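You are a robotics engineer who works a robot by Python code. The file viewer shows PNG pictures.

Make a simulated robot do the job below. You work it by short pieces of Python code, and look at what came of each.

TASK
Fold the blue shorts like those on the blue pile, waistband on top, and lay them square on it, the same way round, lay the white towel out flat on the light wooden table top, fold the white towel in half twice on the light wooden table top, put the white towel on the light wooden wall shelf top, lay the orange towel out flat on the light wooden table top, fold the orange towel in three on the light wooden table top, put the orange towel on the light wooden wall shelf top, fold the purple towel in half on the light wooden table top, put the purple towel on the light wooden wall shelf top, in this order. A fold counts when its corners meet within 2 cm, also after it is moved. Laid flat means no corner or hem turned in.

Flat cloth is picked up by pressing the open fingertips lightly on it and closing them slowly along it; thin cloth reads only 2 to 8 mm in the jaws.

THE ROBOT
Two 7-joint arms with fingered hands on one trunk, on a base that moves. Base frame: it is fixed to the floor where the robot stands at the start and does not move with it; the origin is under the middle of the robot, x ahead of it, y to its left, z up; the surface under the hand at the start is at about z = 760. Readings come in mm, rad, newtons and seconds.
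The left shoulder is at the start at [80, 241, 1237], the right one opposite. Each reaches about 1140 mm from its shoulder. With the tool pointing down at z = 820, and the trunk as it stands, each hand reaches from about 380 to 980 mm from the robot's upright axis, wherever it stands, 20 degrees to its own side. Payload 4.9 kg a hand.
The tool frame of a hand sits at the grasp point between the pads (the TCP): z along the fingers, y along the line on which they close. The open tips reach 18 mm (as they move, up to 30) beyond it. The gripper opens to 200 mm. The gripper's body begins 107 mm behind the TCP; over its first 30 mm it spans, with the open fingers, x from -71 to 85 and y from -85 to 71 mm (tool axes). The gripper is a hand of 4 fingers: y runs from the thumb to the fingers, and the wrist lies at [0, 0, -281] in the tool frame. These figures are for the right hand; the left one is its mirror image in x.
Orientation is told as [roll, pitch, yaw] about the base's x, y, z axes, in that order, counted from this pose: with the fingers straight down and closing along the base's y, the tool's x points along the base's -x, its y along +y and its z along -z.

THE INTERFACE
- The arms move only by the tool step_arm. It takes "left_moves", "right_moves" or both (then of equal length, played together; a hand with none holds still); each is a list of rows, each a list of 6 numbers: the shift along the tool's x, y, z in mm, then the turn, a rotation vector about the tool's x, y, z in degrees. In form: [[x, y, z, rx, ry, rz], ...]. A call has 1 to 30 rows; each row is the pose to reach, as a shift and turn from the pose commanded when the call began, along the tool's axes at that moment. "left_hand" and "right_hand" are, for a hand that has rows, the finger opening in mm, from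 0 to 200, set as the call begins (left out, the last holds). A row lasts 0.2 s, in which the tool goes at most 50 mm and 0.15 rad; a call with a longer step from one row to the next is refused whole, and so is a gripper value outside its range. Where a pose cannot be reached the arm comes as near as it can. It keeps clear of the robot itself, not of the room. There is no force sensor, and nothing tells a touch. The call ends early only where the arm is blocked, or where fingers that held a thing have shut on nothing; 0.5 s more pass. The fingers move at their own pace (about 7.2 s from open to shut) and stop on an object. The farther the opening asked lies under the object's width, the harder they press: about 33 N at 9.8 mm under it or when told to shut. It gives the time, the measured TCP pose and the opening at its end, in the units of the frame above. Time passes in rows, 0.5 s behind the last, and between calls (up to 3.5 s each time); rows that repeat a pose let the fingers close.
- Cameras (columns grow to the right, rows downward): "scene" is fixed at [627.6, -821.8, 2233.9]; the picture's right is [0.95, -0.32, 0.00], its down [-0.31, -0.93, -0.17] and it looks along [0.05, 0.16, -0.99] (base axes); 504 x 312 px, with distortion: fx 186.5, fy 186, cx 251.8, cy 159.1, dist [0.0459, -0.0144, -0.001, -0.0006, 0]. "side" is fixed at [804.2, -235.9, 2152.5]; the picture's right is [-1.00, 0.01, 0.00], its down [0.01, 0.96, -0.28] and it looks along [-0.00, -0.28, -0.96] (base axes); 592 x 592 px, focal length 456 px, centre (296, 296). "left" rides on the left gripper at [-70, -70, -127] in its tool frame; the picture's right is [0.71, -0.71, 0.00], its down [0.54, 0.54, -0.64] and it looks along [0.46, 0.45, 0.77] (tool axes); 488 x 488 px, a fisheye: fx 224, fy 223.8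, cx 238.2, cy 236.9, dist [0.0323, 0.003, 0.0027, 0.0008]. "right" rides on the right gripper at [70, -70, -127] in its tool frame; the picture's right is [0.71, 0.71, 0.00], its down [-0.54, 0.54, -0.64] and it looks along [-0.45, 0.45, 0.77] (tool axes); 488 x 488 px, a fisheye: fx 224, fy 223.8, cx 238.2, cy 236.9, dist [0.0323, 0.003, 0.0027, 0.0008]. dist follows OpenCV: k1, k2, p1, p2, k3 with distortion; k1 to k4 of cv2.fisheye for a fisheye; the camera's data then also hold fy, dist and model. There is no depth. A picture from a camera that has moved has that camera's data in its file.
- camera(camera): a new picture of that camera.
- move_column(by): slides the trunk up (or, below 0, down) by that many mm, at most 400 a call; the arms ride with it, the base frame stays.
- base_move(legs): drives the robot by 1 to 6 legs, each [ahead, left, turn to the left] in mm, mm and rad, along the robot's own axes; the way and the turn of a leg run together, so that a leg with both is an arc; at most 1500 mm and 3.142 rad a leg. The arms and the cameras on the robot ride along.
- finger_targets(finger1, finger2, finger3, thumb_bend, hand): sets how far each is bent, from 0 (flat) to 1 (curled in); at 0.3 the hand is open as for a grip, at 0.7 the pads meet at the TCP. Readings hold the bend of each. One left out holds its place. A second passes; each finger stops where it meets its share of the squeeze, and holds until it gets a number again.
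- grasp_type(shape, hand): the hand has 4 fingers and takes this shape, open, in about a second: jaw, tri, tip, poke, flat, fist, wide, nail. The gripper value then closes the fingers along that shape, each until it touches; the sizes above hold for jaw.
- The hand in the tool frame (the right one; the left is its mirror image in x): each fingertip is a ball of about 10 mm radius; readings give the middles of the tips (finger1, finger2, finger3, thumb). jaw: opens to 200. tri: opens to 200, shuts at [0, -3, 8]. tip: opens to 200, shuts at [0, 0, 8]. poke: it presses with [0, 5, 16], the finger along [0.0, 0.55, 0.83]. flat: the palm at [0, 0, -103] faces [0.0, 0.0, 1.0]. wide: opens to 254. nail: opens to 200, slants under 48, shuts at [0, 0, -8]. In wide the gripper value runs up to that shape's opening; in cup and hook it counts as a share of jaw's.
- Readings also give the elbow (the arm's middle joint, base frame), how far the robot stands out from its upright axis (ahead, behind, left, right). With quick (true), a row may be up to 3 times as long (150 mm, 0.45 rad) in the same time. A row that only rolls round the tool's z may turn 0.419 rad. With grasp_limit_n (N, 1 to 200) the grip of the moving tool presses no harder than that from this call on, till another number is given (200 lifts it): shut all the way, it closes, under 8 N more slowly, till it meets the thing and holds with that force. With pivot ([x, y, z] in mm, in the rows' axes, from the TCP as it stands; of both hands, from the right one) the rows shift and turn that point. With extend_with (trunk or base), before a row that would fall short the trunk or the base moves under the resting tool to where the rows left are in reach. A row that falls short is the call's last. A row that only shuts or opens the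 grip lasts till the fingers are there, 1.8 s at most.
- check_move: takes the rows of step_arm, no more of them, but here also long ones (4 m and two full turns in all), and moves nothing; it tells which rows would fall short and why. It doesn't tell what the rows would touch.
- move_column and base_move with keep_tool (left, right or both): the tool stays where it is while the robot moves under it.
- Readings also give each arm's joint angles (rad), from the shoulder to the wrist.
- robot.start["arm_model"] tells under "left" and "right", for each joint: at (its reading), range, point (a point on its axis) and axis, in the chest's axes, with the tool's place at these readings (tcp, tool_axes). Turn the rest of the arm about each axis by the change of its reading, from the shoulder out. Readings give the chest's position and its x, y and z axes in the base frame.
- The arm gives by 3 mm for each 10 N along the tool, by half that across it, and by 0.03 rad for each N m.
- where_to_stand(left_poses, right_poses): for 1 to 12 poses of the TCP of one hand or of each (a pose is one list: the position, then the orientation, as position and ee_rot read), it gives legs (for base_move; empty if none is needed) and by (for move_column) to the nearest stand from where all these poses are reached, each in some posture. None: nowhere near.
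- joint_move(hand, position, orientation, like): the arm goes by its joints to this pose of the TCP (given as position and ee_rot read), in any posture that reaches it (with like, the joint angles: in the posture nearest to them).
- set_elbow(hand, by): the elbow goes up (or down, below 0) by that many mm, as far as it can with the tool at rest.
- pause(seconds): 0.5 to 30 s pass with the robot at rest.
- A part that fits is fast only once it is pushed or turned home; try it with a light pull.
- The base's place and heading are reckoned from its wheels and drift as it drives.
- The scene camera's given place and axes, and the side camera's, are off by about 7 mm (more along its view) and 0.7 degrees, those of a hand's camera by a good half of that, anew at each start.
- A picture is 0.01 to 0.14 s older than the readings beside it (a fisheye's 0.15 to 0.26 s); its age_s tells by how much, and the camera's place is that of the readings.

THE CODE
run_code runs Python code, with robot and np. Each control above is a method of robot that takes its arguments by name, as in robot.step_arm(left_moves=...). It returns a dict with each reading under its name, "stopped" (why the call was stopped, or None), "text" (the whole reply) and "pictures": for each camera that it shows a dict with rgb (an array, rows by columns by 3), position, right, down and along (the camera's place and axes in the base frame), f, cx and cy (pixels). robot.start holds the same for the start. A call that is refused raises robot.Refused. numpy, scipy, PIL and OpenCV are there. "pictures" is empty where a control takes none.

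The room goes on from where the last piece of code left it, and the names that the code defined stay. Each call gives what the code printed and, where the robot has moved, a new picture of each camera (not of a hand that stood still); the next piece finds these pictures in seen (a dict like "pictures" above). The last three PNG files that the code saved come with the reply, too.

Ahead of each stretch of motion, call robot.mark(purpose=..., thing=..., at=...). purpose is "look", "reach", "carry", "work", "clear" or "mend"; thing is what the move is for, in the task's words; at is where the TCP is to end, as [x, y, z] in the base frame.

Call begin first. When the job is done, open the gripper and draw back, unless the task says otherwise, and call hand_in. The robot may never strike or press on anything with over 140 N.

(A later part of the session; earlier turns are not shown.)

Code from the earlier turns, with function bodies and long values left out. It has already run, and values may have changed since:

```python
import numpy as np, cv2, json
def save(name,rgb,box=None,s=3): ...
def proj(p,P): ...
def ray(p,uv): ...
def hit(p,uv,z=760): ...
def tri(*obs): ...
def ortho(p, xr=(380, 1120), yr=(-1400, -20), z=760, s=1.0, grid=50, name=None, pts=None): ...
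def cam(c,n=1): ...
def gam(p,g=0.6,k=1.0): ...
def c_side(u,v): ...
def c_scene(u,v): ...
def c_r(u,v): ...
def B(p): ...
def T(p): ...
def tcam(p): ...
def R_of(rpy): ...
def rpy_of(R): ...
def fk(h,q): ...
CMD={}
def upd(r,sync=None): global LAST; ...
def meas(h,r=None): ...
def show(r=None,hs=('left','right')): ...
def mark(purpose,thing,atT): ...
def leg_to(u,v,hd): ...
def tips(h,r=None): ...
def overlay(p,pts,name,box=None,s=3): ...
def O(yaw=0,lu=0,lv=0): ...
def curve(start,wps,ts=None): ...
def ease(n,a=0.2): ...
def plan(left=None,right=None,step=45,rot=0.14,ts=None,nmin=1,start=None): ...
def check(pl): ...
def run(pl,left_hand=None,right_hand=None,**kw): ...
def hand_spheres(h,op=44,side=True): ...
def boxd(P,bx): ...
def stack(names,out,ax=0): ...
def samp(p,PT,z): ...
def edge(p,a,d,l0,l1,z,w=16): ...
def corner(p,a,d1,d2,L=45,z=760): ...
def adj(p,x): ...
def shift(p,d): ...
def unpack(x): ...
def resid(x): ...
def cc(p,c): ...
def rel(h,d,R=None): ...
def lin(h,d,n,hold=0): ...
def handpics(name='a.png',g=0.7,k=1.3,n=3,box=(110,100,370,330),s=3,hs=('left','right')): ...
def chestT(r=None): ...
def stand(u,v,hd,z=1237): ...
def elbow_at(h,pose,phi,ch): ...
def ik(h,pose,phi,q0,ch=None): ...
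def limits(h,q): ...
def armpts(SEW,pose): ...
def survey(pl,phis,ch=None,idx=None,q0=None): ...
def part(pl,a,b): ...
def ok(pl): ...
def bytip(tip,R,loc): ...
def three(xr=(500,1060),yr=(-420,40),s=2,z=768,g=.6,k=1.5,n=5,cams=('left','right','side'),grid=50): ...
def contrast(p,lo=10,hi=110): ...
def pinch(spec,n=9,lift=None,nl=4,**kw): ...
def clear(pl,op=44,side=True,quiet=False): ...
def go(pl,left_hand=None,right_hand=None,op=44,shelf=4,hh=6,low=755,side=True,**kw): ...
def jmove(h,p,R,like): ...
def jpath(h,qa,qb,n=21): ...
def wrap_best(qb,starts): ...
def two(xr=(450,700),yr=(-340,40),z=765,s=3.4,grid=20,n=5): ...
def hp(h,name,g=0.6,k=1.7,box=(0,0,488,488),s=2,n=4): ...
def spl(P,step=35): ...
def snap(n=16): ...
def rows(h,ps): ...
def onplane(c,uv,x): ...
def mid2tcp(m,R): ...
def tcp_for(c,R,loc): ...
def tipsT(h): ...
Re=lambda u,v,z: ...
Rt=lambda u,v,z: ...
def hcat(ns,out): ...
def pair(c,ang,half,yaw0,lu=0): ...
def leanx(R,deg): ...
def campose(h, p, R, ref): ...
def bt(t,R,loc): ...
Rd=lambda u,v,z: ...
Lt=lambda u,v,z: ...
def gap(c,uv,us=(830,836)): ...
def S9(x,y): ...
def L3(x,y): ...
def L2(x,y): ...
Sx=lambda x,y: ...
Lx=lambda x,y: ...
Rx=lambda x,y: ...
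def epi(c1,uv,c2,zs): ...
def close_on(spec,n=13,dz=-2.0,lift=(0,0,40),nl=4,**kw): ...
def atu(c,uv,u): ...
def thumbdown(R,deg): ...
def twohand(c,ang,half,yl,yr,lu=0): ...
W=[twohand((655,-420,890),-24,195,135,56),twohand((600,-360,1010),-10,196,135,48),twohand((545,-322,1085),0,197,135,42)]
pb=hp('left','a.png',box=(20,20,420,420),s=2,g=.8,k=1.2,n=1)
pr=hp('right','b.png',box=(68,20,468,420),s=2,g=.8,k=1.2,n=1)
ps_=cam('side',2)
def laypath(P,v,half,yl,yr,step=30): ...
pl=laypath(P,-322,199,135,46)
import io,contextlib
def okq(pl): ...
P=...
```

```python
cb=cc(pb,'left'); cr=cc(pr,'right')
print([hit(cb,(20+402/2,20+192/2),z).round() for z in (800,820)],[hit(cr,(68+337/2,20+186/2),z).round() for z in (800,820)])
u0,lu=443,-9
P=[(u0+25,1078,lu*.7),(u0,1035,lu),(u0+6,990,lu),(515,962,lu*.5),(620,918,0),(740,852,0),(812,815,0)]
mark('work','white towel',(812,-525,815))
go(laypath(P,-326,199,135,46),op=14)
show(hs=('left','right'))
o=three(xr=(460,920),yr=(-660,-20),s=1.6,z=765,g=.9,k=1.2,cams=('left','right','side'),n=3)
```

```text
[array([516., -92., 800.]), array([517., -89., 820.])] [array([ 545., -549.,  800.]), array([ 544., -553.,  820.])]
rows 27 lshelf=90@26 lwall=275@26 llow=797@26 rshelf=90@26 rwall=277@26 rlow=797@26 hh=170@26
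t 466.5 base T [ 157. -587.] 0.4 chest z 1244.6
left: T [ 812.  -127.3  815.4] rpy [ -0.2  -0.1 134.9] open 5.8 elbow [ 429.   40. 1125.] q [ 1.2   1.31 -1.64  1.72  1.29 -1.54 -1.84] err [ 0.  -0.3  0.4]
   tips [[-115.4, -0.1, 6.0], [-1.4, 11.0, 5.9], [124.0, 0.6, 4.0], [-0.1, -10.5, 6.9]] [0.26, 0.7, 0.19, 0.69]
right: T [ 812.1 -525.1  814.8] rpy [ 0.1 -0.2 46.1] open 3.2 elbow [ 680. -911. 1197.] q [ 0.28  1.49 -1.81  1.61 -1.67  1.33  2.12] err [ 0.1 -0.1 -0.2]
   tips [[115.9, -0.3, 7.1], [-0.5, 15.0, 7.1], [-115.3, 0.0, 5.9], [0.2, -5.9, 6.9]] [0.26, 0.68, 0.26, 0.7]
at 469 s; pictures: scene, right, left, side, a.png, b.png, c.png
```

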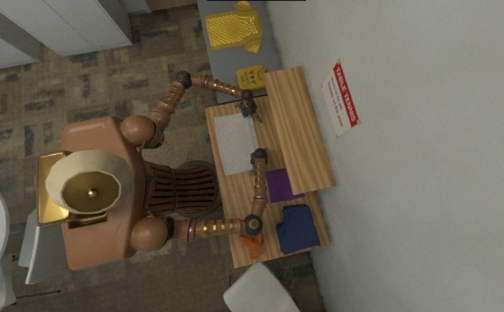

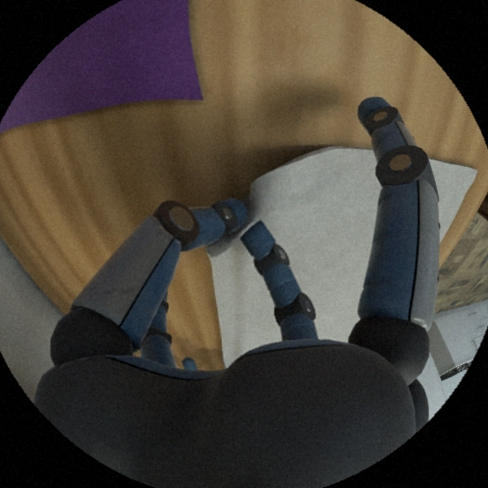

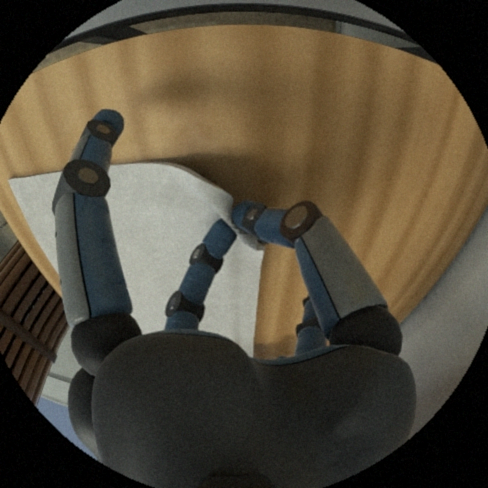

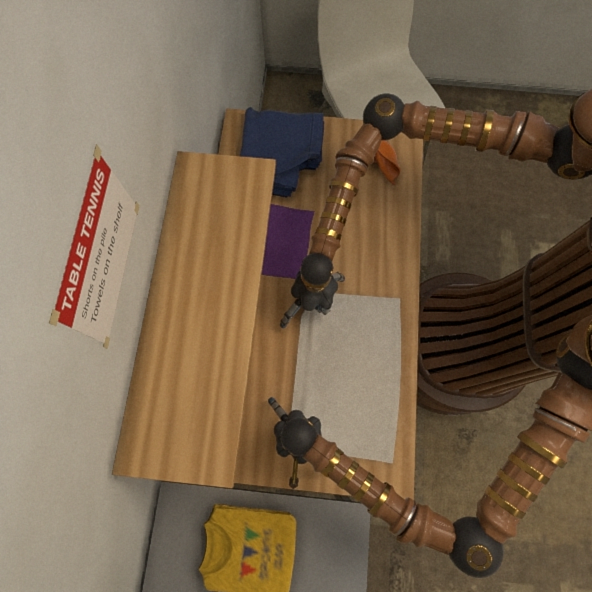

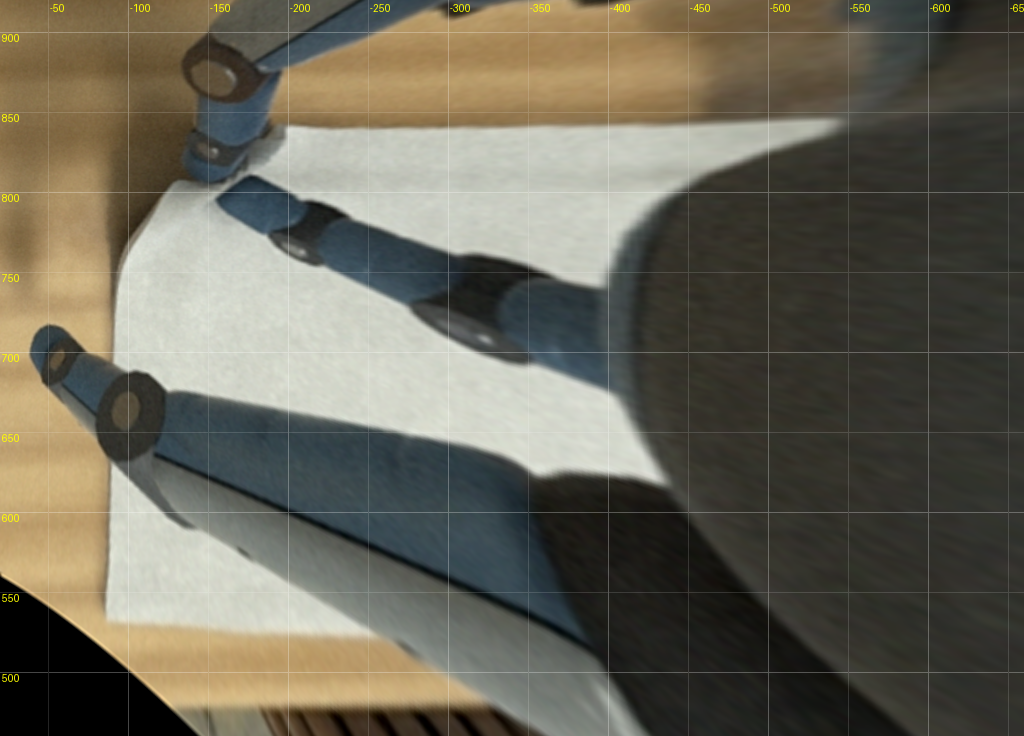

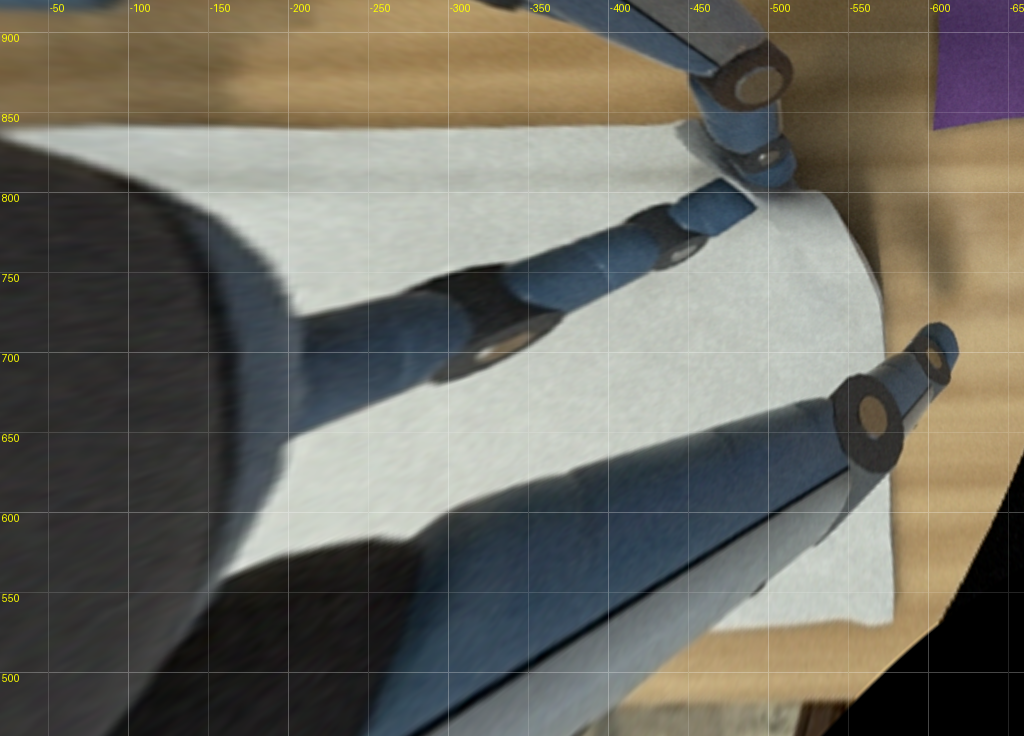

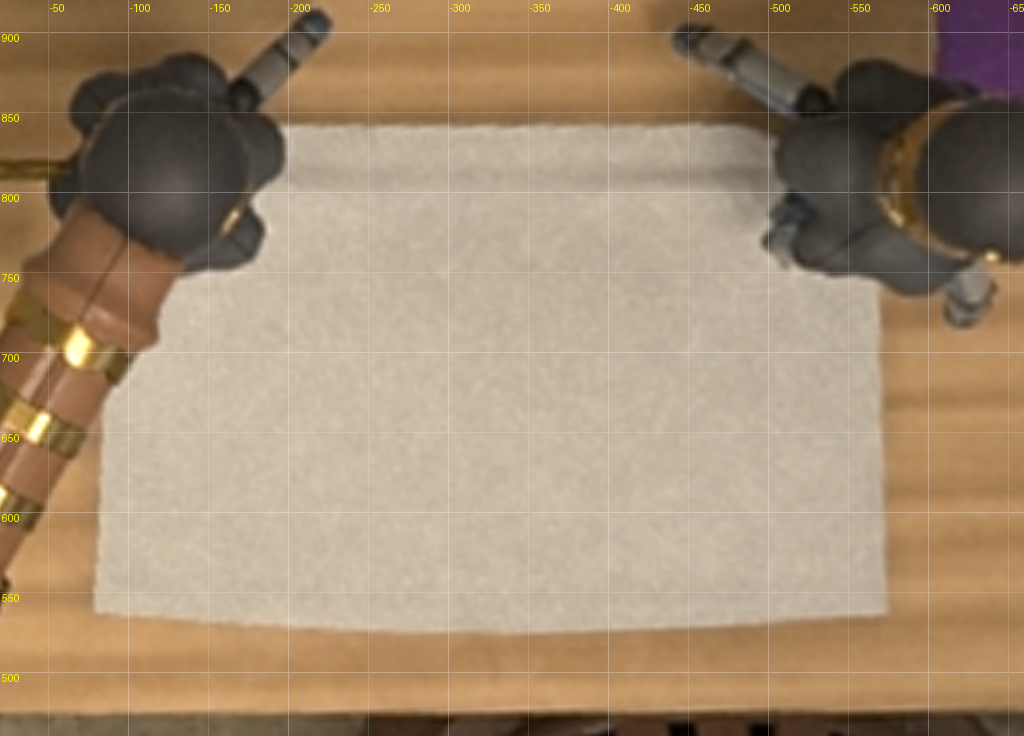

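```python
mark('clear','white towel',(826,-540,850))
pl={}
for h in ('left','right'):
    p,R=CMD[h]; out=-R[:,1]
    seq=[(0,-2),(1,-4),(3,-6),(5,-7),(8,-7),(11,-5),(14,0),(17,10),(20,22),(22,32),(23,36)]
    pl[h]=[(p+out*a+[0,0,dz],R) for a,dz in seq]
go(pl,left_hand=56,right_hand=56,op=56)
show(hs=('left','right'))
o=three(xr=(480,920),yr=(-640,-20),s=1.6,z=765,g=.9,k=1.2,cams=('left','right','side'),n=6)
```

```text
rows 11 lshelf=75@10 lwall=258@10 llow=790@3 rshelf=75@10 rwall=260@10 rlow=790@4 hh=170@0
t 471.3 base T [ 157. -587.] 0.4 chest z 1244.6
left: T [ 828.5 -111.1  850.9] rpy [ -0.2  -0.1 134.9] open 57.0 elbow [ 437.   40. 1142.] q [ 1.18  1.34 -1.59  1.67  1.33 -1.58 -1.88] err [ 0.2 -0.3 -0.1]
   tips [[-146.6, 0.1, -13.1], [-0.3, 38.3, 8.2], [145.4, -0.5, -13.5], [0.2, -38.5, 7.4]] [0.0, 0.59, 0.0, 0.59]
right: T [ 828.1 -540.9  851.3] rpy [ 0.1 -0.2 46. ] open 57.3 elbow [ 680. -925. 1219.] q [ 0.31  1.53 -1.77  1.61 -1.62  1.36  2.08] err [-0.5  0.1  0.3]
   tips [[146.0, -0.6, -13.5], [0.6, 38.2, 8.3], [-145.1, 0.2, -12.8], [0.0, -38.1, 7.7]] [0.0, 0.59, 0.0, 0.59]
at 471 s; pictures: scene, right, left, side, a.png, b.png, c.png
```

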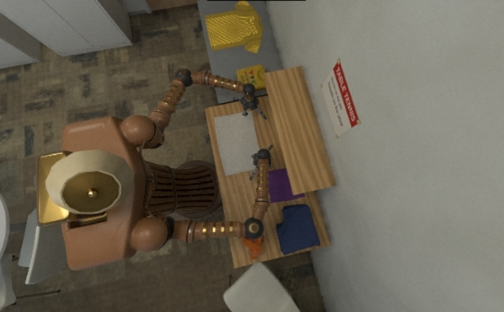

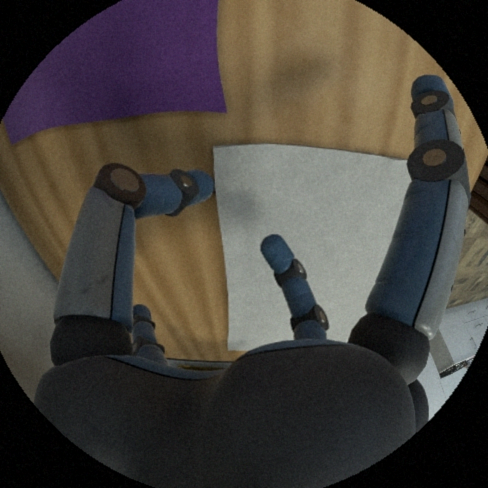

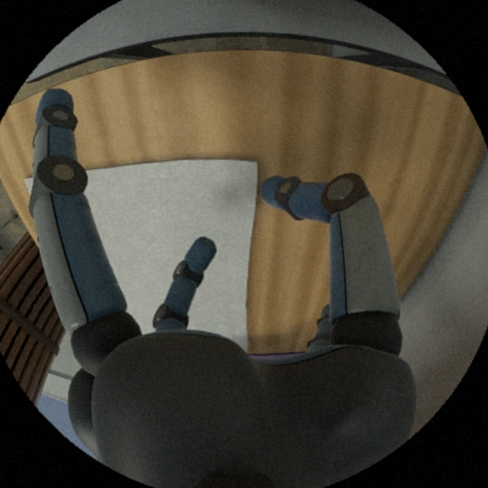

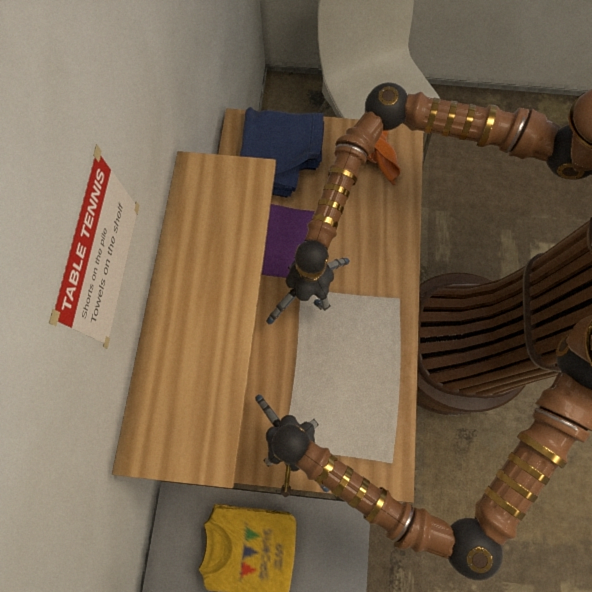

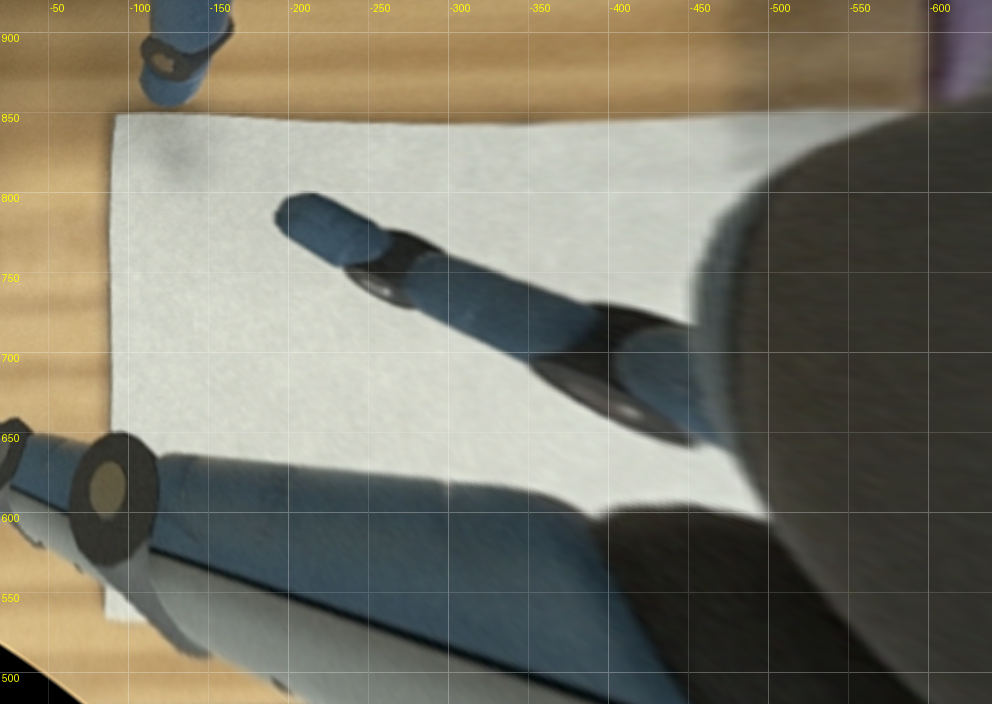

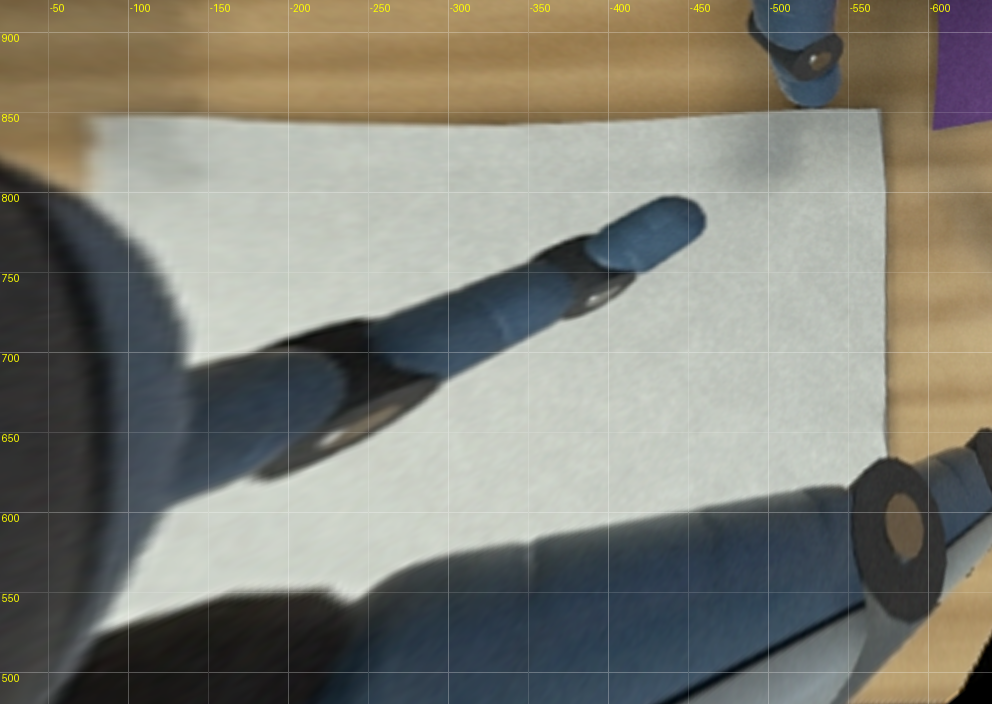

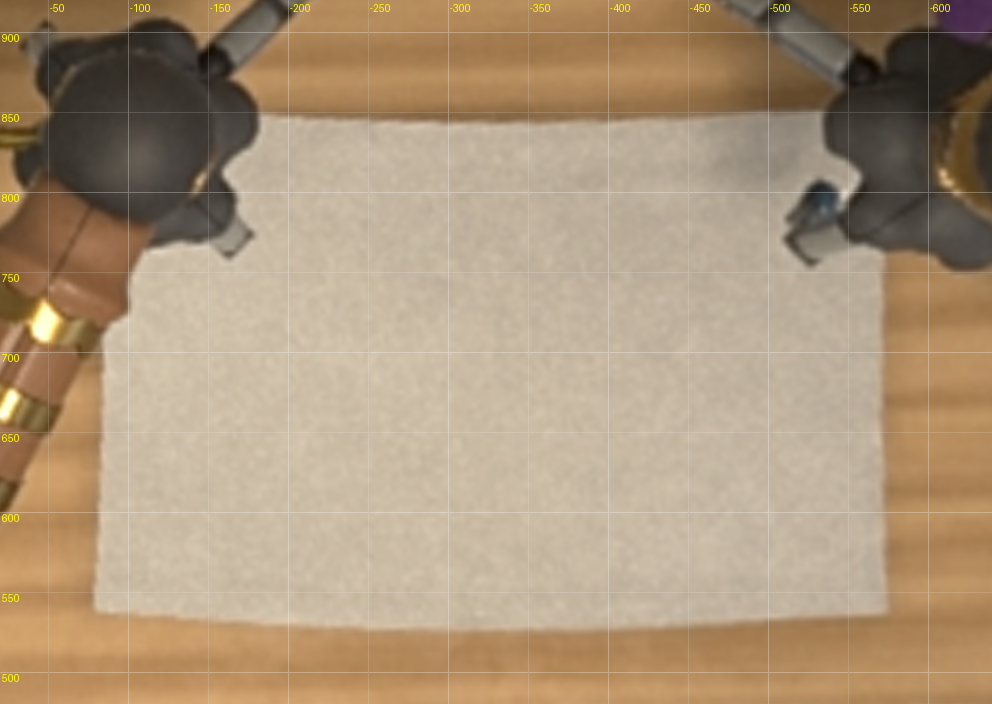

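```python
upd(robot.pause(seconds=1.5))
cor={'left':np.array([848.5,-91,0.]),'right':np.array([852,-570,0.])}; yaw={'left':135,'right':45}
PP={h:(cor[h]+O(yaw[h])[:,1]*23.5+[0,0,775.7],thumbdown(O(yaw[h]),2.3)) for h in cor}
mark('reach','white towel',PP['right'][0])
pl=plan(**{h:[(PP[h][0]+[0,0,30],PP[h][1]),(PP[h][0]+[0,0,11],PP[h][1])] for h in cor},step=20)
for h in cor: pl[h]+=[(PP[h][0]+[0,0,dz],PP[h][1]) for dz in (4,0)]
go(pl,op=56)
show(hs=('left','right'))
pb=hp('left','a.png',box=(150,130,330,300),s=3,g=.8,k=1.2,n=1); pb=hp('right','b.png',box=(150,130,330,300),s=3,g=.8,k=1.2,n=1); hcat(['a.png','b.png'],'c.png')
mark('work','white towel',PP['right'][0]+[-20,16,28])
close_on({h:O(yaw[h])[:,1]*22 for h in cor},n=12,dz=-1.5,lift=(-10,0,28),nl=3)
show(hs=('left','right'))
pb=hp('left','a.png',box=(150,130,330,300),s=5,g=.8,k=1.2,n=2); pb=hp('right','b.png',box=(150,130,330,300),s=5,g=.8,k=1.2,n=2)
```

```text
rows 6 lshelf=63@2 lwall=255@5 llow=756@5 rshelf=59@2 rwall=251@2 rlow=756@5 hh=210@0
t 474.5 base T [ 157. -587.] 0.4 chest z 1245.0
left: T [ 832.7 -107.7  780.2] rpy [  1.9   0.1 134.9] open 57.6 elbow [ 443.   26. 1107.] q [ 1.16  1.26 -1.65  1.56  1.29 -1.5  -1.95] err [ 0.8 -0.1  4.5]
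   tips [[-146.6, 0.1, -13.1], [-0.3, 38.3, 8.2], [145.4, -0.5, -13.5], [-0.2, -36.4, 7.3]] [0.0, 0.59, 0.0, 0.58]
right: T [ 836.2 -554.1  780.1] rpy [ 1.8 -0.3 45.1] open 57.3 elbow [ 674. -927. 1176.] q [ 0.32  1.44 -1.83  1.53 -1.67  1.29  2.03] err [ 0.8 -0.8  4.4]
   tips [[146.0, -0.6, -13.5], [0.6, 38.2, 8.3], [-145.1, 0.2, -12.8], [-0.2, -37.0, 7.6]] [0.0, 0.59, 0.0, 0.59]
t 478.0 base T [ 157. -587.] 0.4 chest z 1244.1
left: T [ 806.7 -123.8  802.3] rpy [  2.2   0.  134.9] open 1.0 elbow [ 426.   38. 1116.] q [ 1.21  1.29 -1.65  1.68  1.31 -1.54 -1.88] err [ 0.4 -0.7  0.3]
   tips [[-123.0, 0.0, 2.4], [0.3, 10.8, 8.4], [123.8, 0.1, 2.2], [-0.2, -9.2, 8.8]] [0.21, 0.7, 0.21, 0.7]
right: T [ 810.1 -538.1  802.2] rpy [ 2.4 -0.1 45.1] open 2.9 elbow [ 676. -928. 1184.] q [ 0.32  1.46 -1.8   1.61 -1.66  1.32  2.1 ] err [ 0.3 -0.3  0.2]
   tips [[123.9, -0.8, 1.8], [0.1, 12.7, 7.5], [-125.1, 1.0, 1.3], [0.2, -8.6, 8.2]] [0.21, 0.69, 0.2, 0.7]
at 478 s; pictures: scene, right, left, side, c.png, a.png, b.png
```

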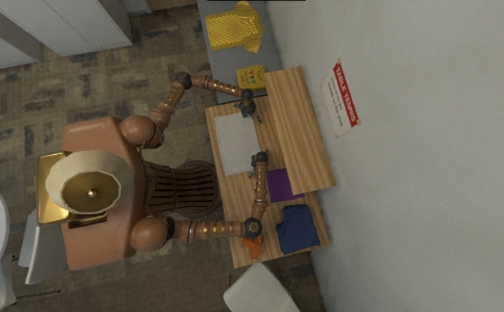

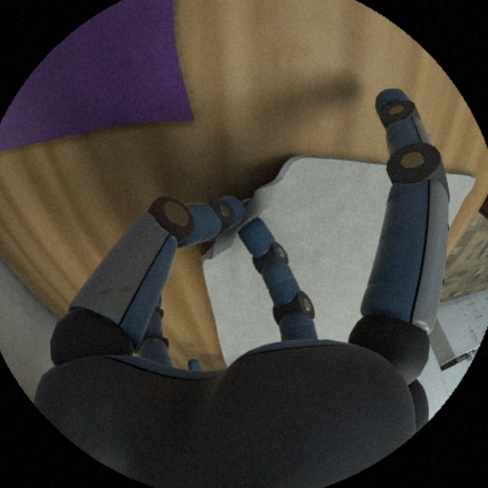

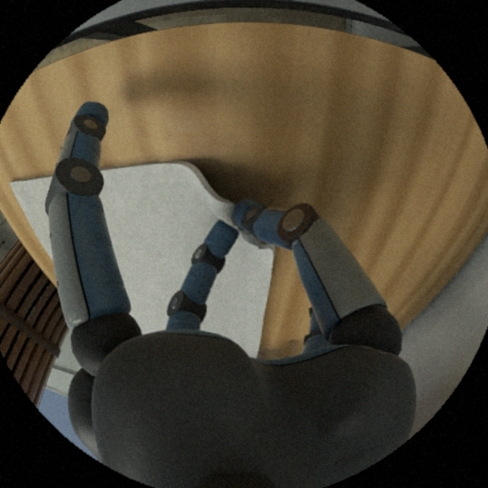

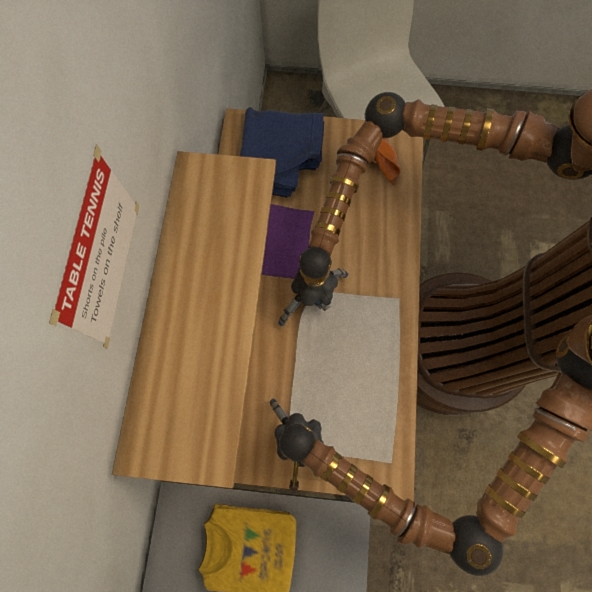

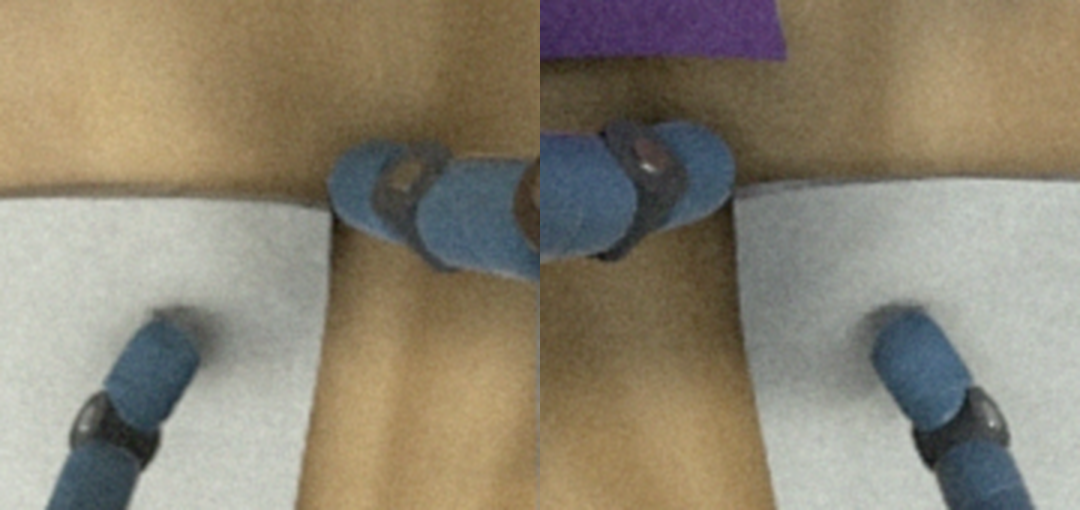

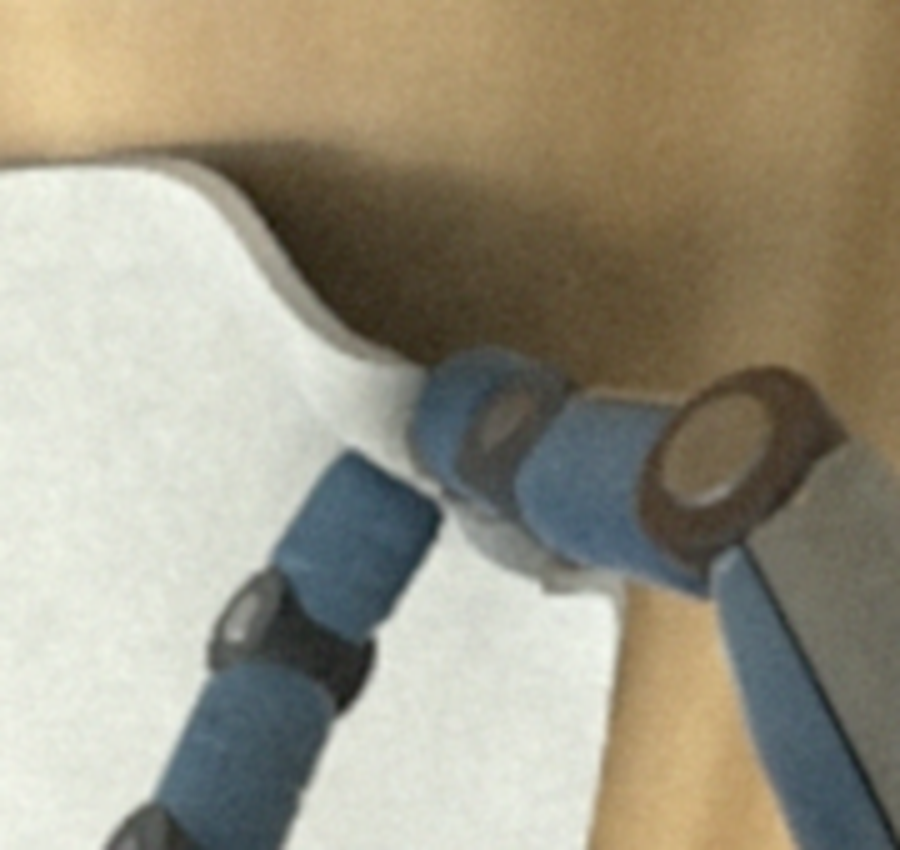

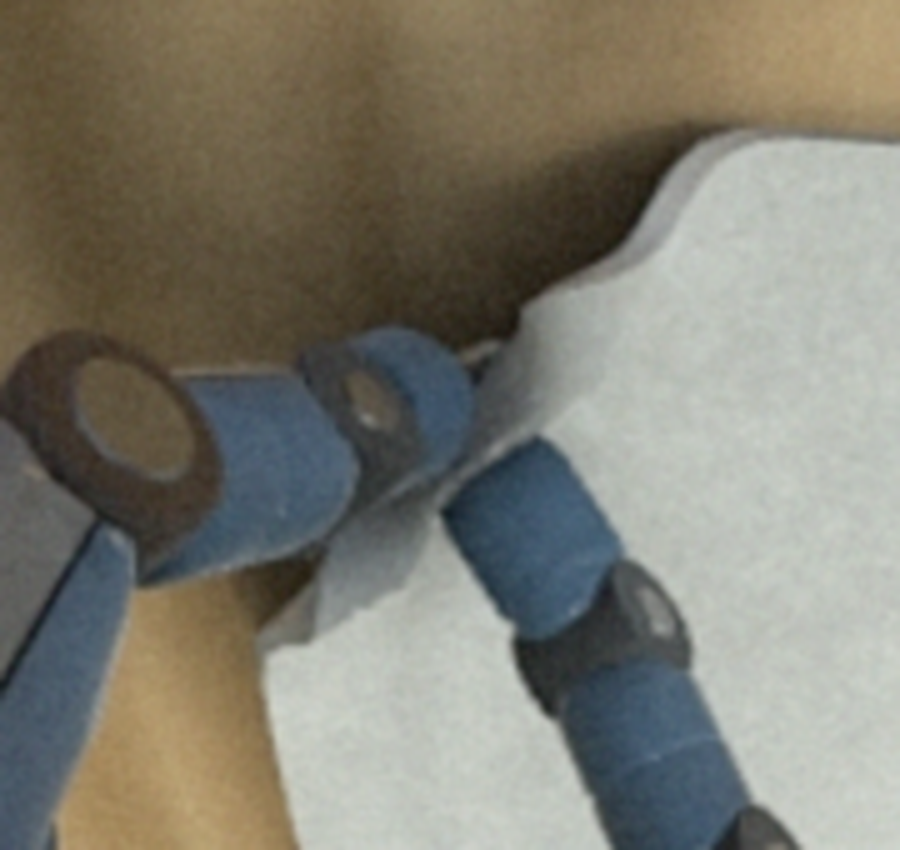

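```python
FW=[(768,853,122,0,10),(708,888,98,4,18),(648,868,77,13,19),(590,812,61,22,14)]
L=[((u-1.5,-122,z),O(y,lu,-lv)) for u,z,y,lu,lv in FW]
Rr=[((u+1,-539.5,z),O(180-y,lu,lv)) for u,z,y,lu,lv in FW]
pl=plan(left=L,right=Rr,step=24)
mark('work','white towel',(591,-539,812))
go(pl,op=14,low=758)
show(hs=('left','right'))
o=three(xr=(460,800),yr=(-640,-20),s=1.6,z=767,g=.9,k=1.2,cams=('left','right','side'),n=4)
```

```text
rows 16 lshelf=94@0 lwall=289@0 llow=788@15 rshelf=91@0 rwall=285@0 rlow=788@15 hh=131@8
left hand would fall short: row 12, 13, 14, 15, 16 (row 12: joint 7 at its end (1 is at the shoulder); short by 11.0 mm and 0.07 rad; another posture of the arm reaches the last pose; with extend_with the robot looks for a place from which the rows are in reach)
left fingertips at the last pose, as now bent (base frame): [[644.0, -86.0, 806.0], [567.0, -180.0, 800.0], [502.0, -284.0, 814.0], [583.0, -191.0, 809.0]]
right fingertips at the last pose, as now bent (base frame): [[580.0, -711.0, 806.0], [523.0, -603.0, 799.0], [482.0, -485.0, 813.0], [541.0, -595.0, 808.0]]
Traceback (most recent call last):
  File "code178", line 7, in <module>
    go(pl,op=14,low=758)
    ~~^^^^^^^^^^^^^^^^^^
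  File "code47", line 20, in go
    if not ok(pl): raise RuntimeError('reach')
                   ^^^^^^^^^^^^^^^^^^^^^^^^^^^
RuntimeError: reach
at 478 s; pictures: scene, side
```

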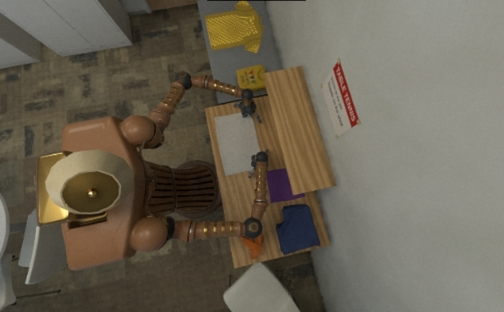

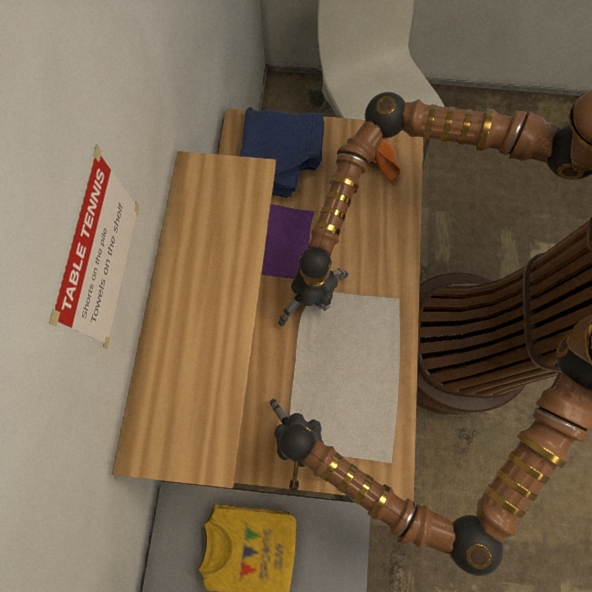

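```python
print([j['range'] for j in robot.start['arm_model']['left']['joints']] if 'joints' in robot.start['arm_model']['left'] else robot.start['arm_model']['left'])
for yf in (72,78,84,90):
    L=[((766.5,-122,853),O(125,0,-10)),((706.5,-122,888),O(106,4,-17)),((646.5,-122,868),O(yf+8,13,-14)),((588.5,-122,812),O(yf,23,-23*np.tan(np.radians(90-yf)))),((569,-122,791),O(yf,25,-25*np.tan(np.radians(90-yf))))]
    R2=Rr+[((570,-539.5,791),O(120,24,14))]
    print(yf,okq(plan(left=L,right=R2,step=24)))
```

```text
{'at': [-1.13656, 1.91306, 1.22627, 1.15611, -1.76697, -2.01062, 1.44653], 'range': [[-1.8675, 1.8675], [-1.15192, 2.16421], [-2.56563, 2.56563], [0.03491, 2.56563], [-2.86234, 2.86234], [-2.00713, 2.00713], [-3.00197, 3.00197]], 'point': [[75.5, 245.6, 109.9], [75.9, 245.2, -0.4], [128.9, 130.7, 45.2], [285.9, -115.7, 164.8], [405.8, -141.4, 229.0], [657.4, -109.5, 349.5], [657.7, -109.9, 279.5]], 'axis': [[-0.0033, 0.0034, 1.0], [-0.9072, -0.4207, -0.0016], [-0.3952, 0.8534, -0.3399], [-0.4423, 0.1476, 0.8846], [-0.8961, -0.1137, -0.429], [0.1228, -0.9924, 0.0066], [-0.0044, 0.0061, 1.0]], 'slides': [False, False, False, False, False, False, False], 'tcp': [658.6, -111.2, 68.8], 'tool_axes': [[-1.0, 0.0011, -0.0044], [0.0011, 1.0, -0.0061], [0.0044, -0.0061, -1.0]]}
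72 True
78 True
84 True
90 True
at 478 s; pictures: scene, side
```

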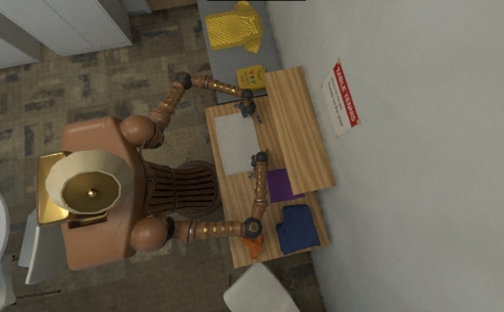

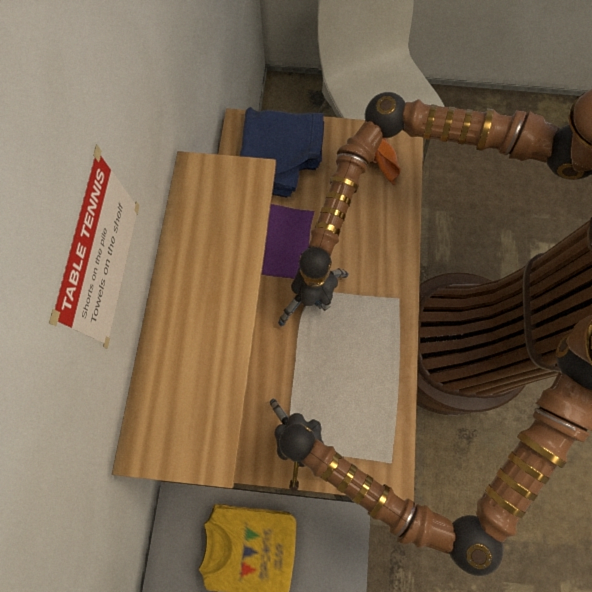

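```python
L=[((766.5,-122,853),O(125,0,-10)),((706.5,-122,888),O(106,4,-17)),((646.5,-122,868),O(82,13,-15)),((590,-122,812),O(72,22,-11))]
pl=plan(left=L,right=Rr,step=24)
mark('work','white towel',(591,-539,812))
go(pl,op=14,low=758)
show(hs=('left','right'))
o=three(xr=(460,800),yr=(-640,-20),s=1.6,z=767,g=.9,k=1.2,cams=('left','right','side'),n=4)
```

```text
rows 18 lshelf=93@0 lwall=287@0 llow=788@17 rshelf=90@0 rwall=284@0 rlow=788@17 hh=130@10
t 482.4 base T [ 157. -587.] 0.4 chest z 1247.4
left: T [ 589.9 -122.4  812.4] rpy [-24.2   3.6  71. ] open 0.6 elbow [ 141.   89. 1240.] q [ 1.86  1.6  -2.1   2.35  1.16 -0.76 -2.89] err [-0.1 -0.4  0.4]
   tips [[-116.8, -0.6, 5.5], [1.8, 11.0, 7.1], [114.1, -0.1, 5.0], [-0.1, -8.8, 8.1]] [0.26, 0.7, 0.26, 0.7]
right: T [ 590.7 -539.6  812.1] rpy [-26.2  -1.5 119.3] open 2.6 elbow [ 666. -962. 1182.] q [ 0.39  1.47 -2.08  2.44 -2.51  1.36  1.74] err [-0.3 -0.1  0.1]
   tips [[115.3, -0.5, 5.9], [-4.7, 11.8, 6.1], [-115.6, 0.0, 5.6], [0.2, -8.6, 8.2]] [0.26, 0.7, 0.26, 0.7]
at 483 s; pictures: scene, right, left, side, a.png, b.png, c.png
```

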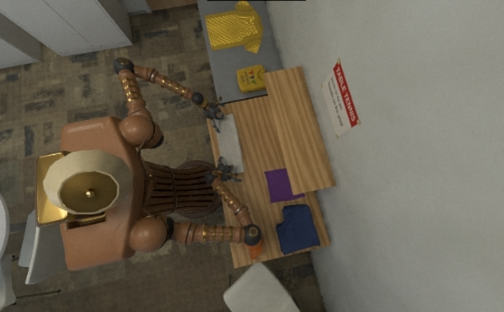

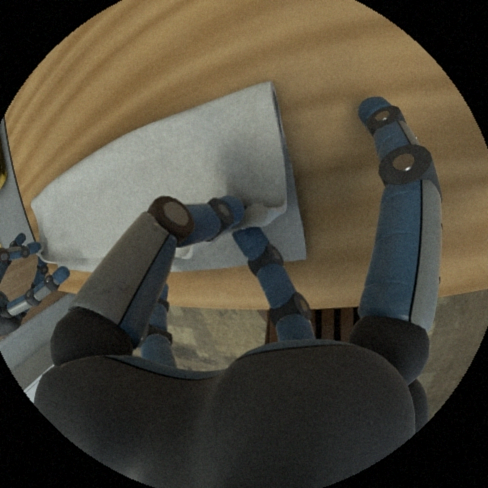

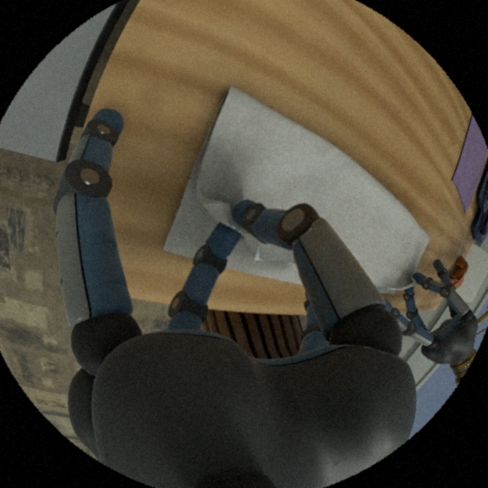

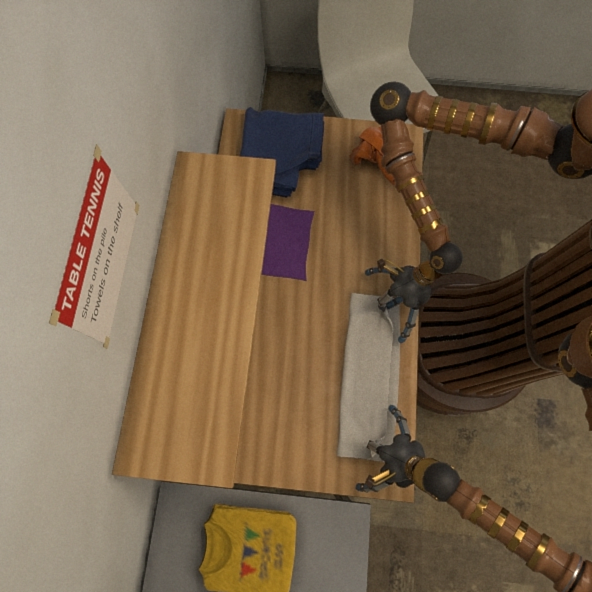

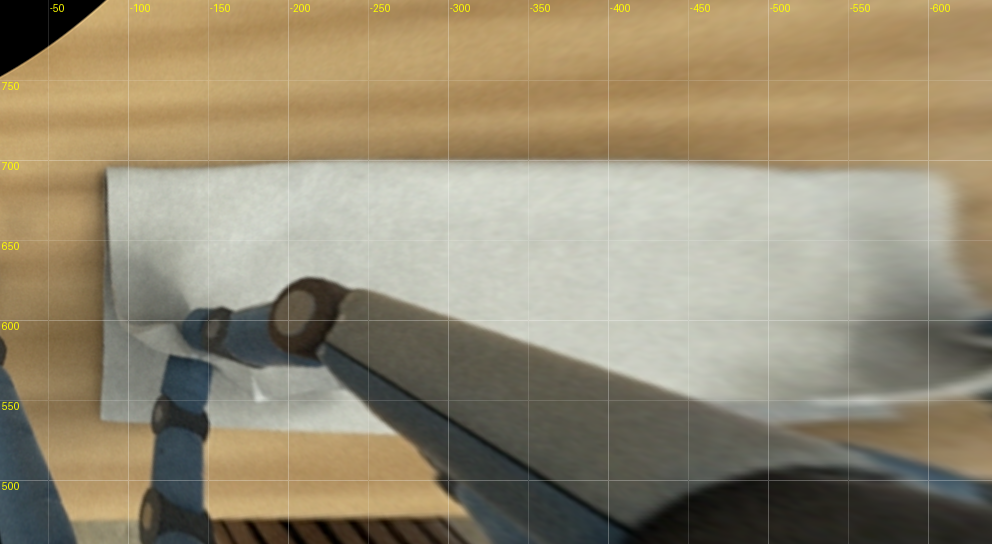

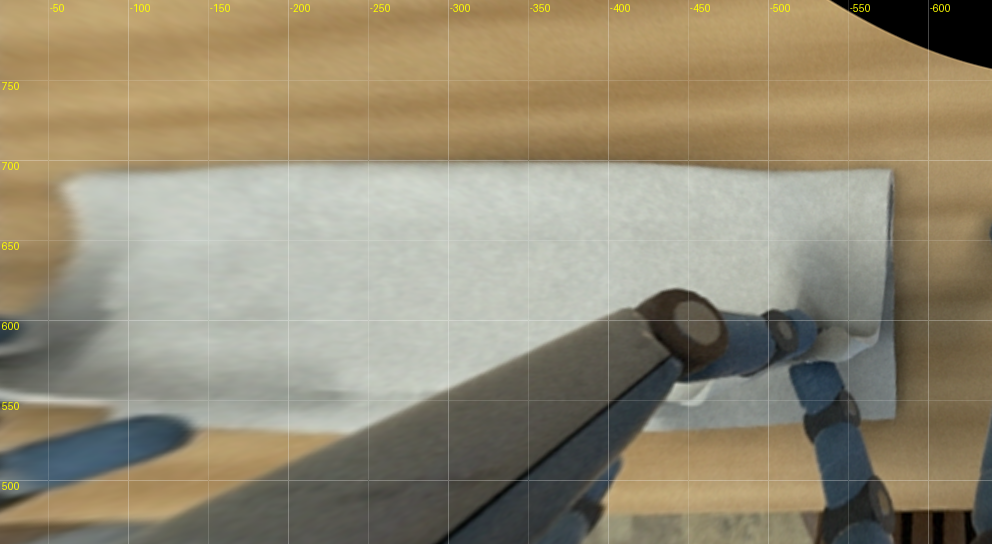

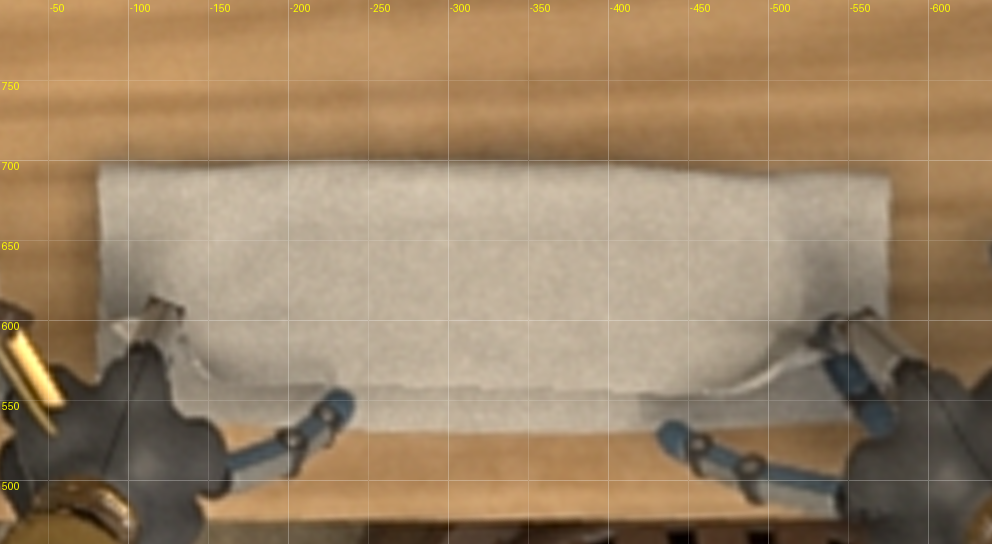

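```python
mark('work','white towel',(577,-540,794))
pl=plan(left=[((576,-121.5,794),O(72,24,-11))],right=[((577,-540.5,794),O(120,24,14))],step=9)
def uncurl(h,pose,op=42,rise=45):
    "open with the outer finger gliding outward just above the cloth, then rise"
    p,R=pose; y=R[:,1]; yh=np.array([y[0],y[1],0]); yh/=np.linalg.norm(yh); s=-y[2]
    n=int(np.ceil(op/5.6)); out=[]
    for i in range(n):
        a=min((i+1)*2.8,op/2); out.append((p+yh*a*0.9+[0,0,a*max(s,0)+0.5*(i+1)],R))
    q=out[-1][0]
    out+=[(q+yh*b+[0,0,rise*c],R) for b,c in ((3,.2),(5,.5),(6,.82),(6,1))]
    return out
go(pl,op=14,low=758)
mark('clear','white towel',(560,-552,850))
pl={h:uncurl(h,CMD[h]) for h in ('left','right')}
go(pl,left_hand=42,right_hand=42,op=42,low=758)
show(hs=('left','right'))
o=three(xr=(460,800),yr=(-640,-20),s=1.6,z=768,g=.9,k=1.2,cams=('left','right','side'),n=6)
```

```text
rows 4 lshelf=331@0 lwall=558@0 llow=770@3 rshelf=323@0 rwall=535@0 rlow=770@3 hh=140@0
rows 12 lshelf=352@0 lwall=575@0 llow=766@0 rshelf=343@0 rwall=547@0 rlow=765@0 hh=144@0
right hand would fall short: row 12 (row 12: joint 4 at its end (1 is at the shoulder); short by 9.0 mm and 0.0 rad; the last pose is in reach with the trunk moved by 50.0 mm; with extend_with the robot looks for a place from which the rows are in reach)
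left fingertips at the last pose, as now bent (base frame): [[588.0, -68.0, 842.0], [530.0, -172.0, 841.0], [491.0, -278.0, 853.0], [548.0, -177.0, 849.0]]
right fingertips at the last pose, as now bent (base frame): [[543.0, -714.0, 847.0], [485.0, -607.0, 841.0], [449.0, -502.0, 847.0], [504.0, -605.0, 850.0]]
Traceback (most recent call last):
  File "code181", line 16, in <module>
    go(pl,left_hand=42,right_hand=42,op=42,low=758)
    ~~^^^^^^^^^^^^^^^^^^^^^^^^^^^^^^^^^^^^^^^^^^^^^
  File "code47", line 20, in go
    if not ok(pl): raise RuntimeError('reach')
                   ^^^^^^^^^^^^^^^^^^^^^^^^^^^
RuntimeError: reach
at 484 s; pictures: scene, right, left, side
```

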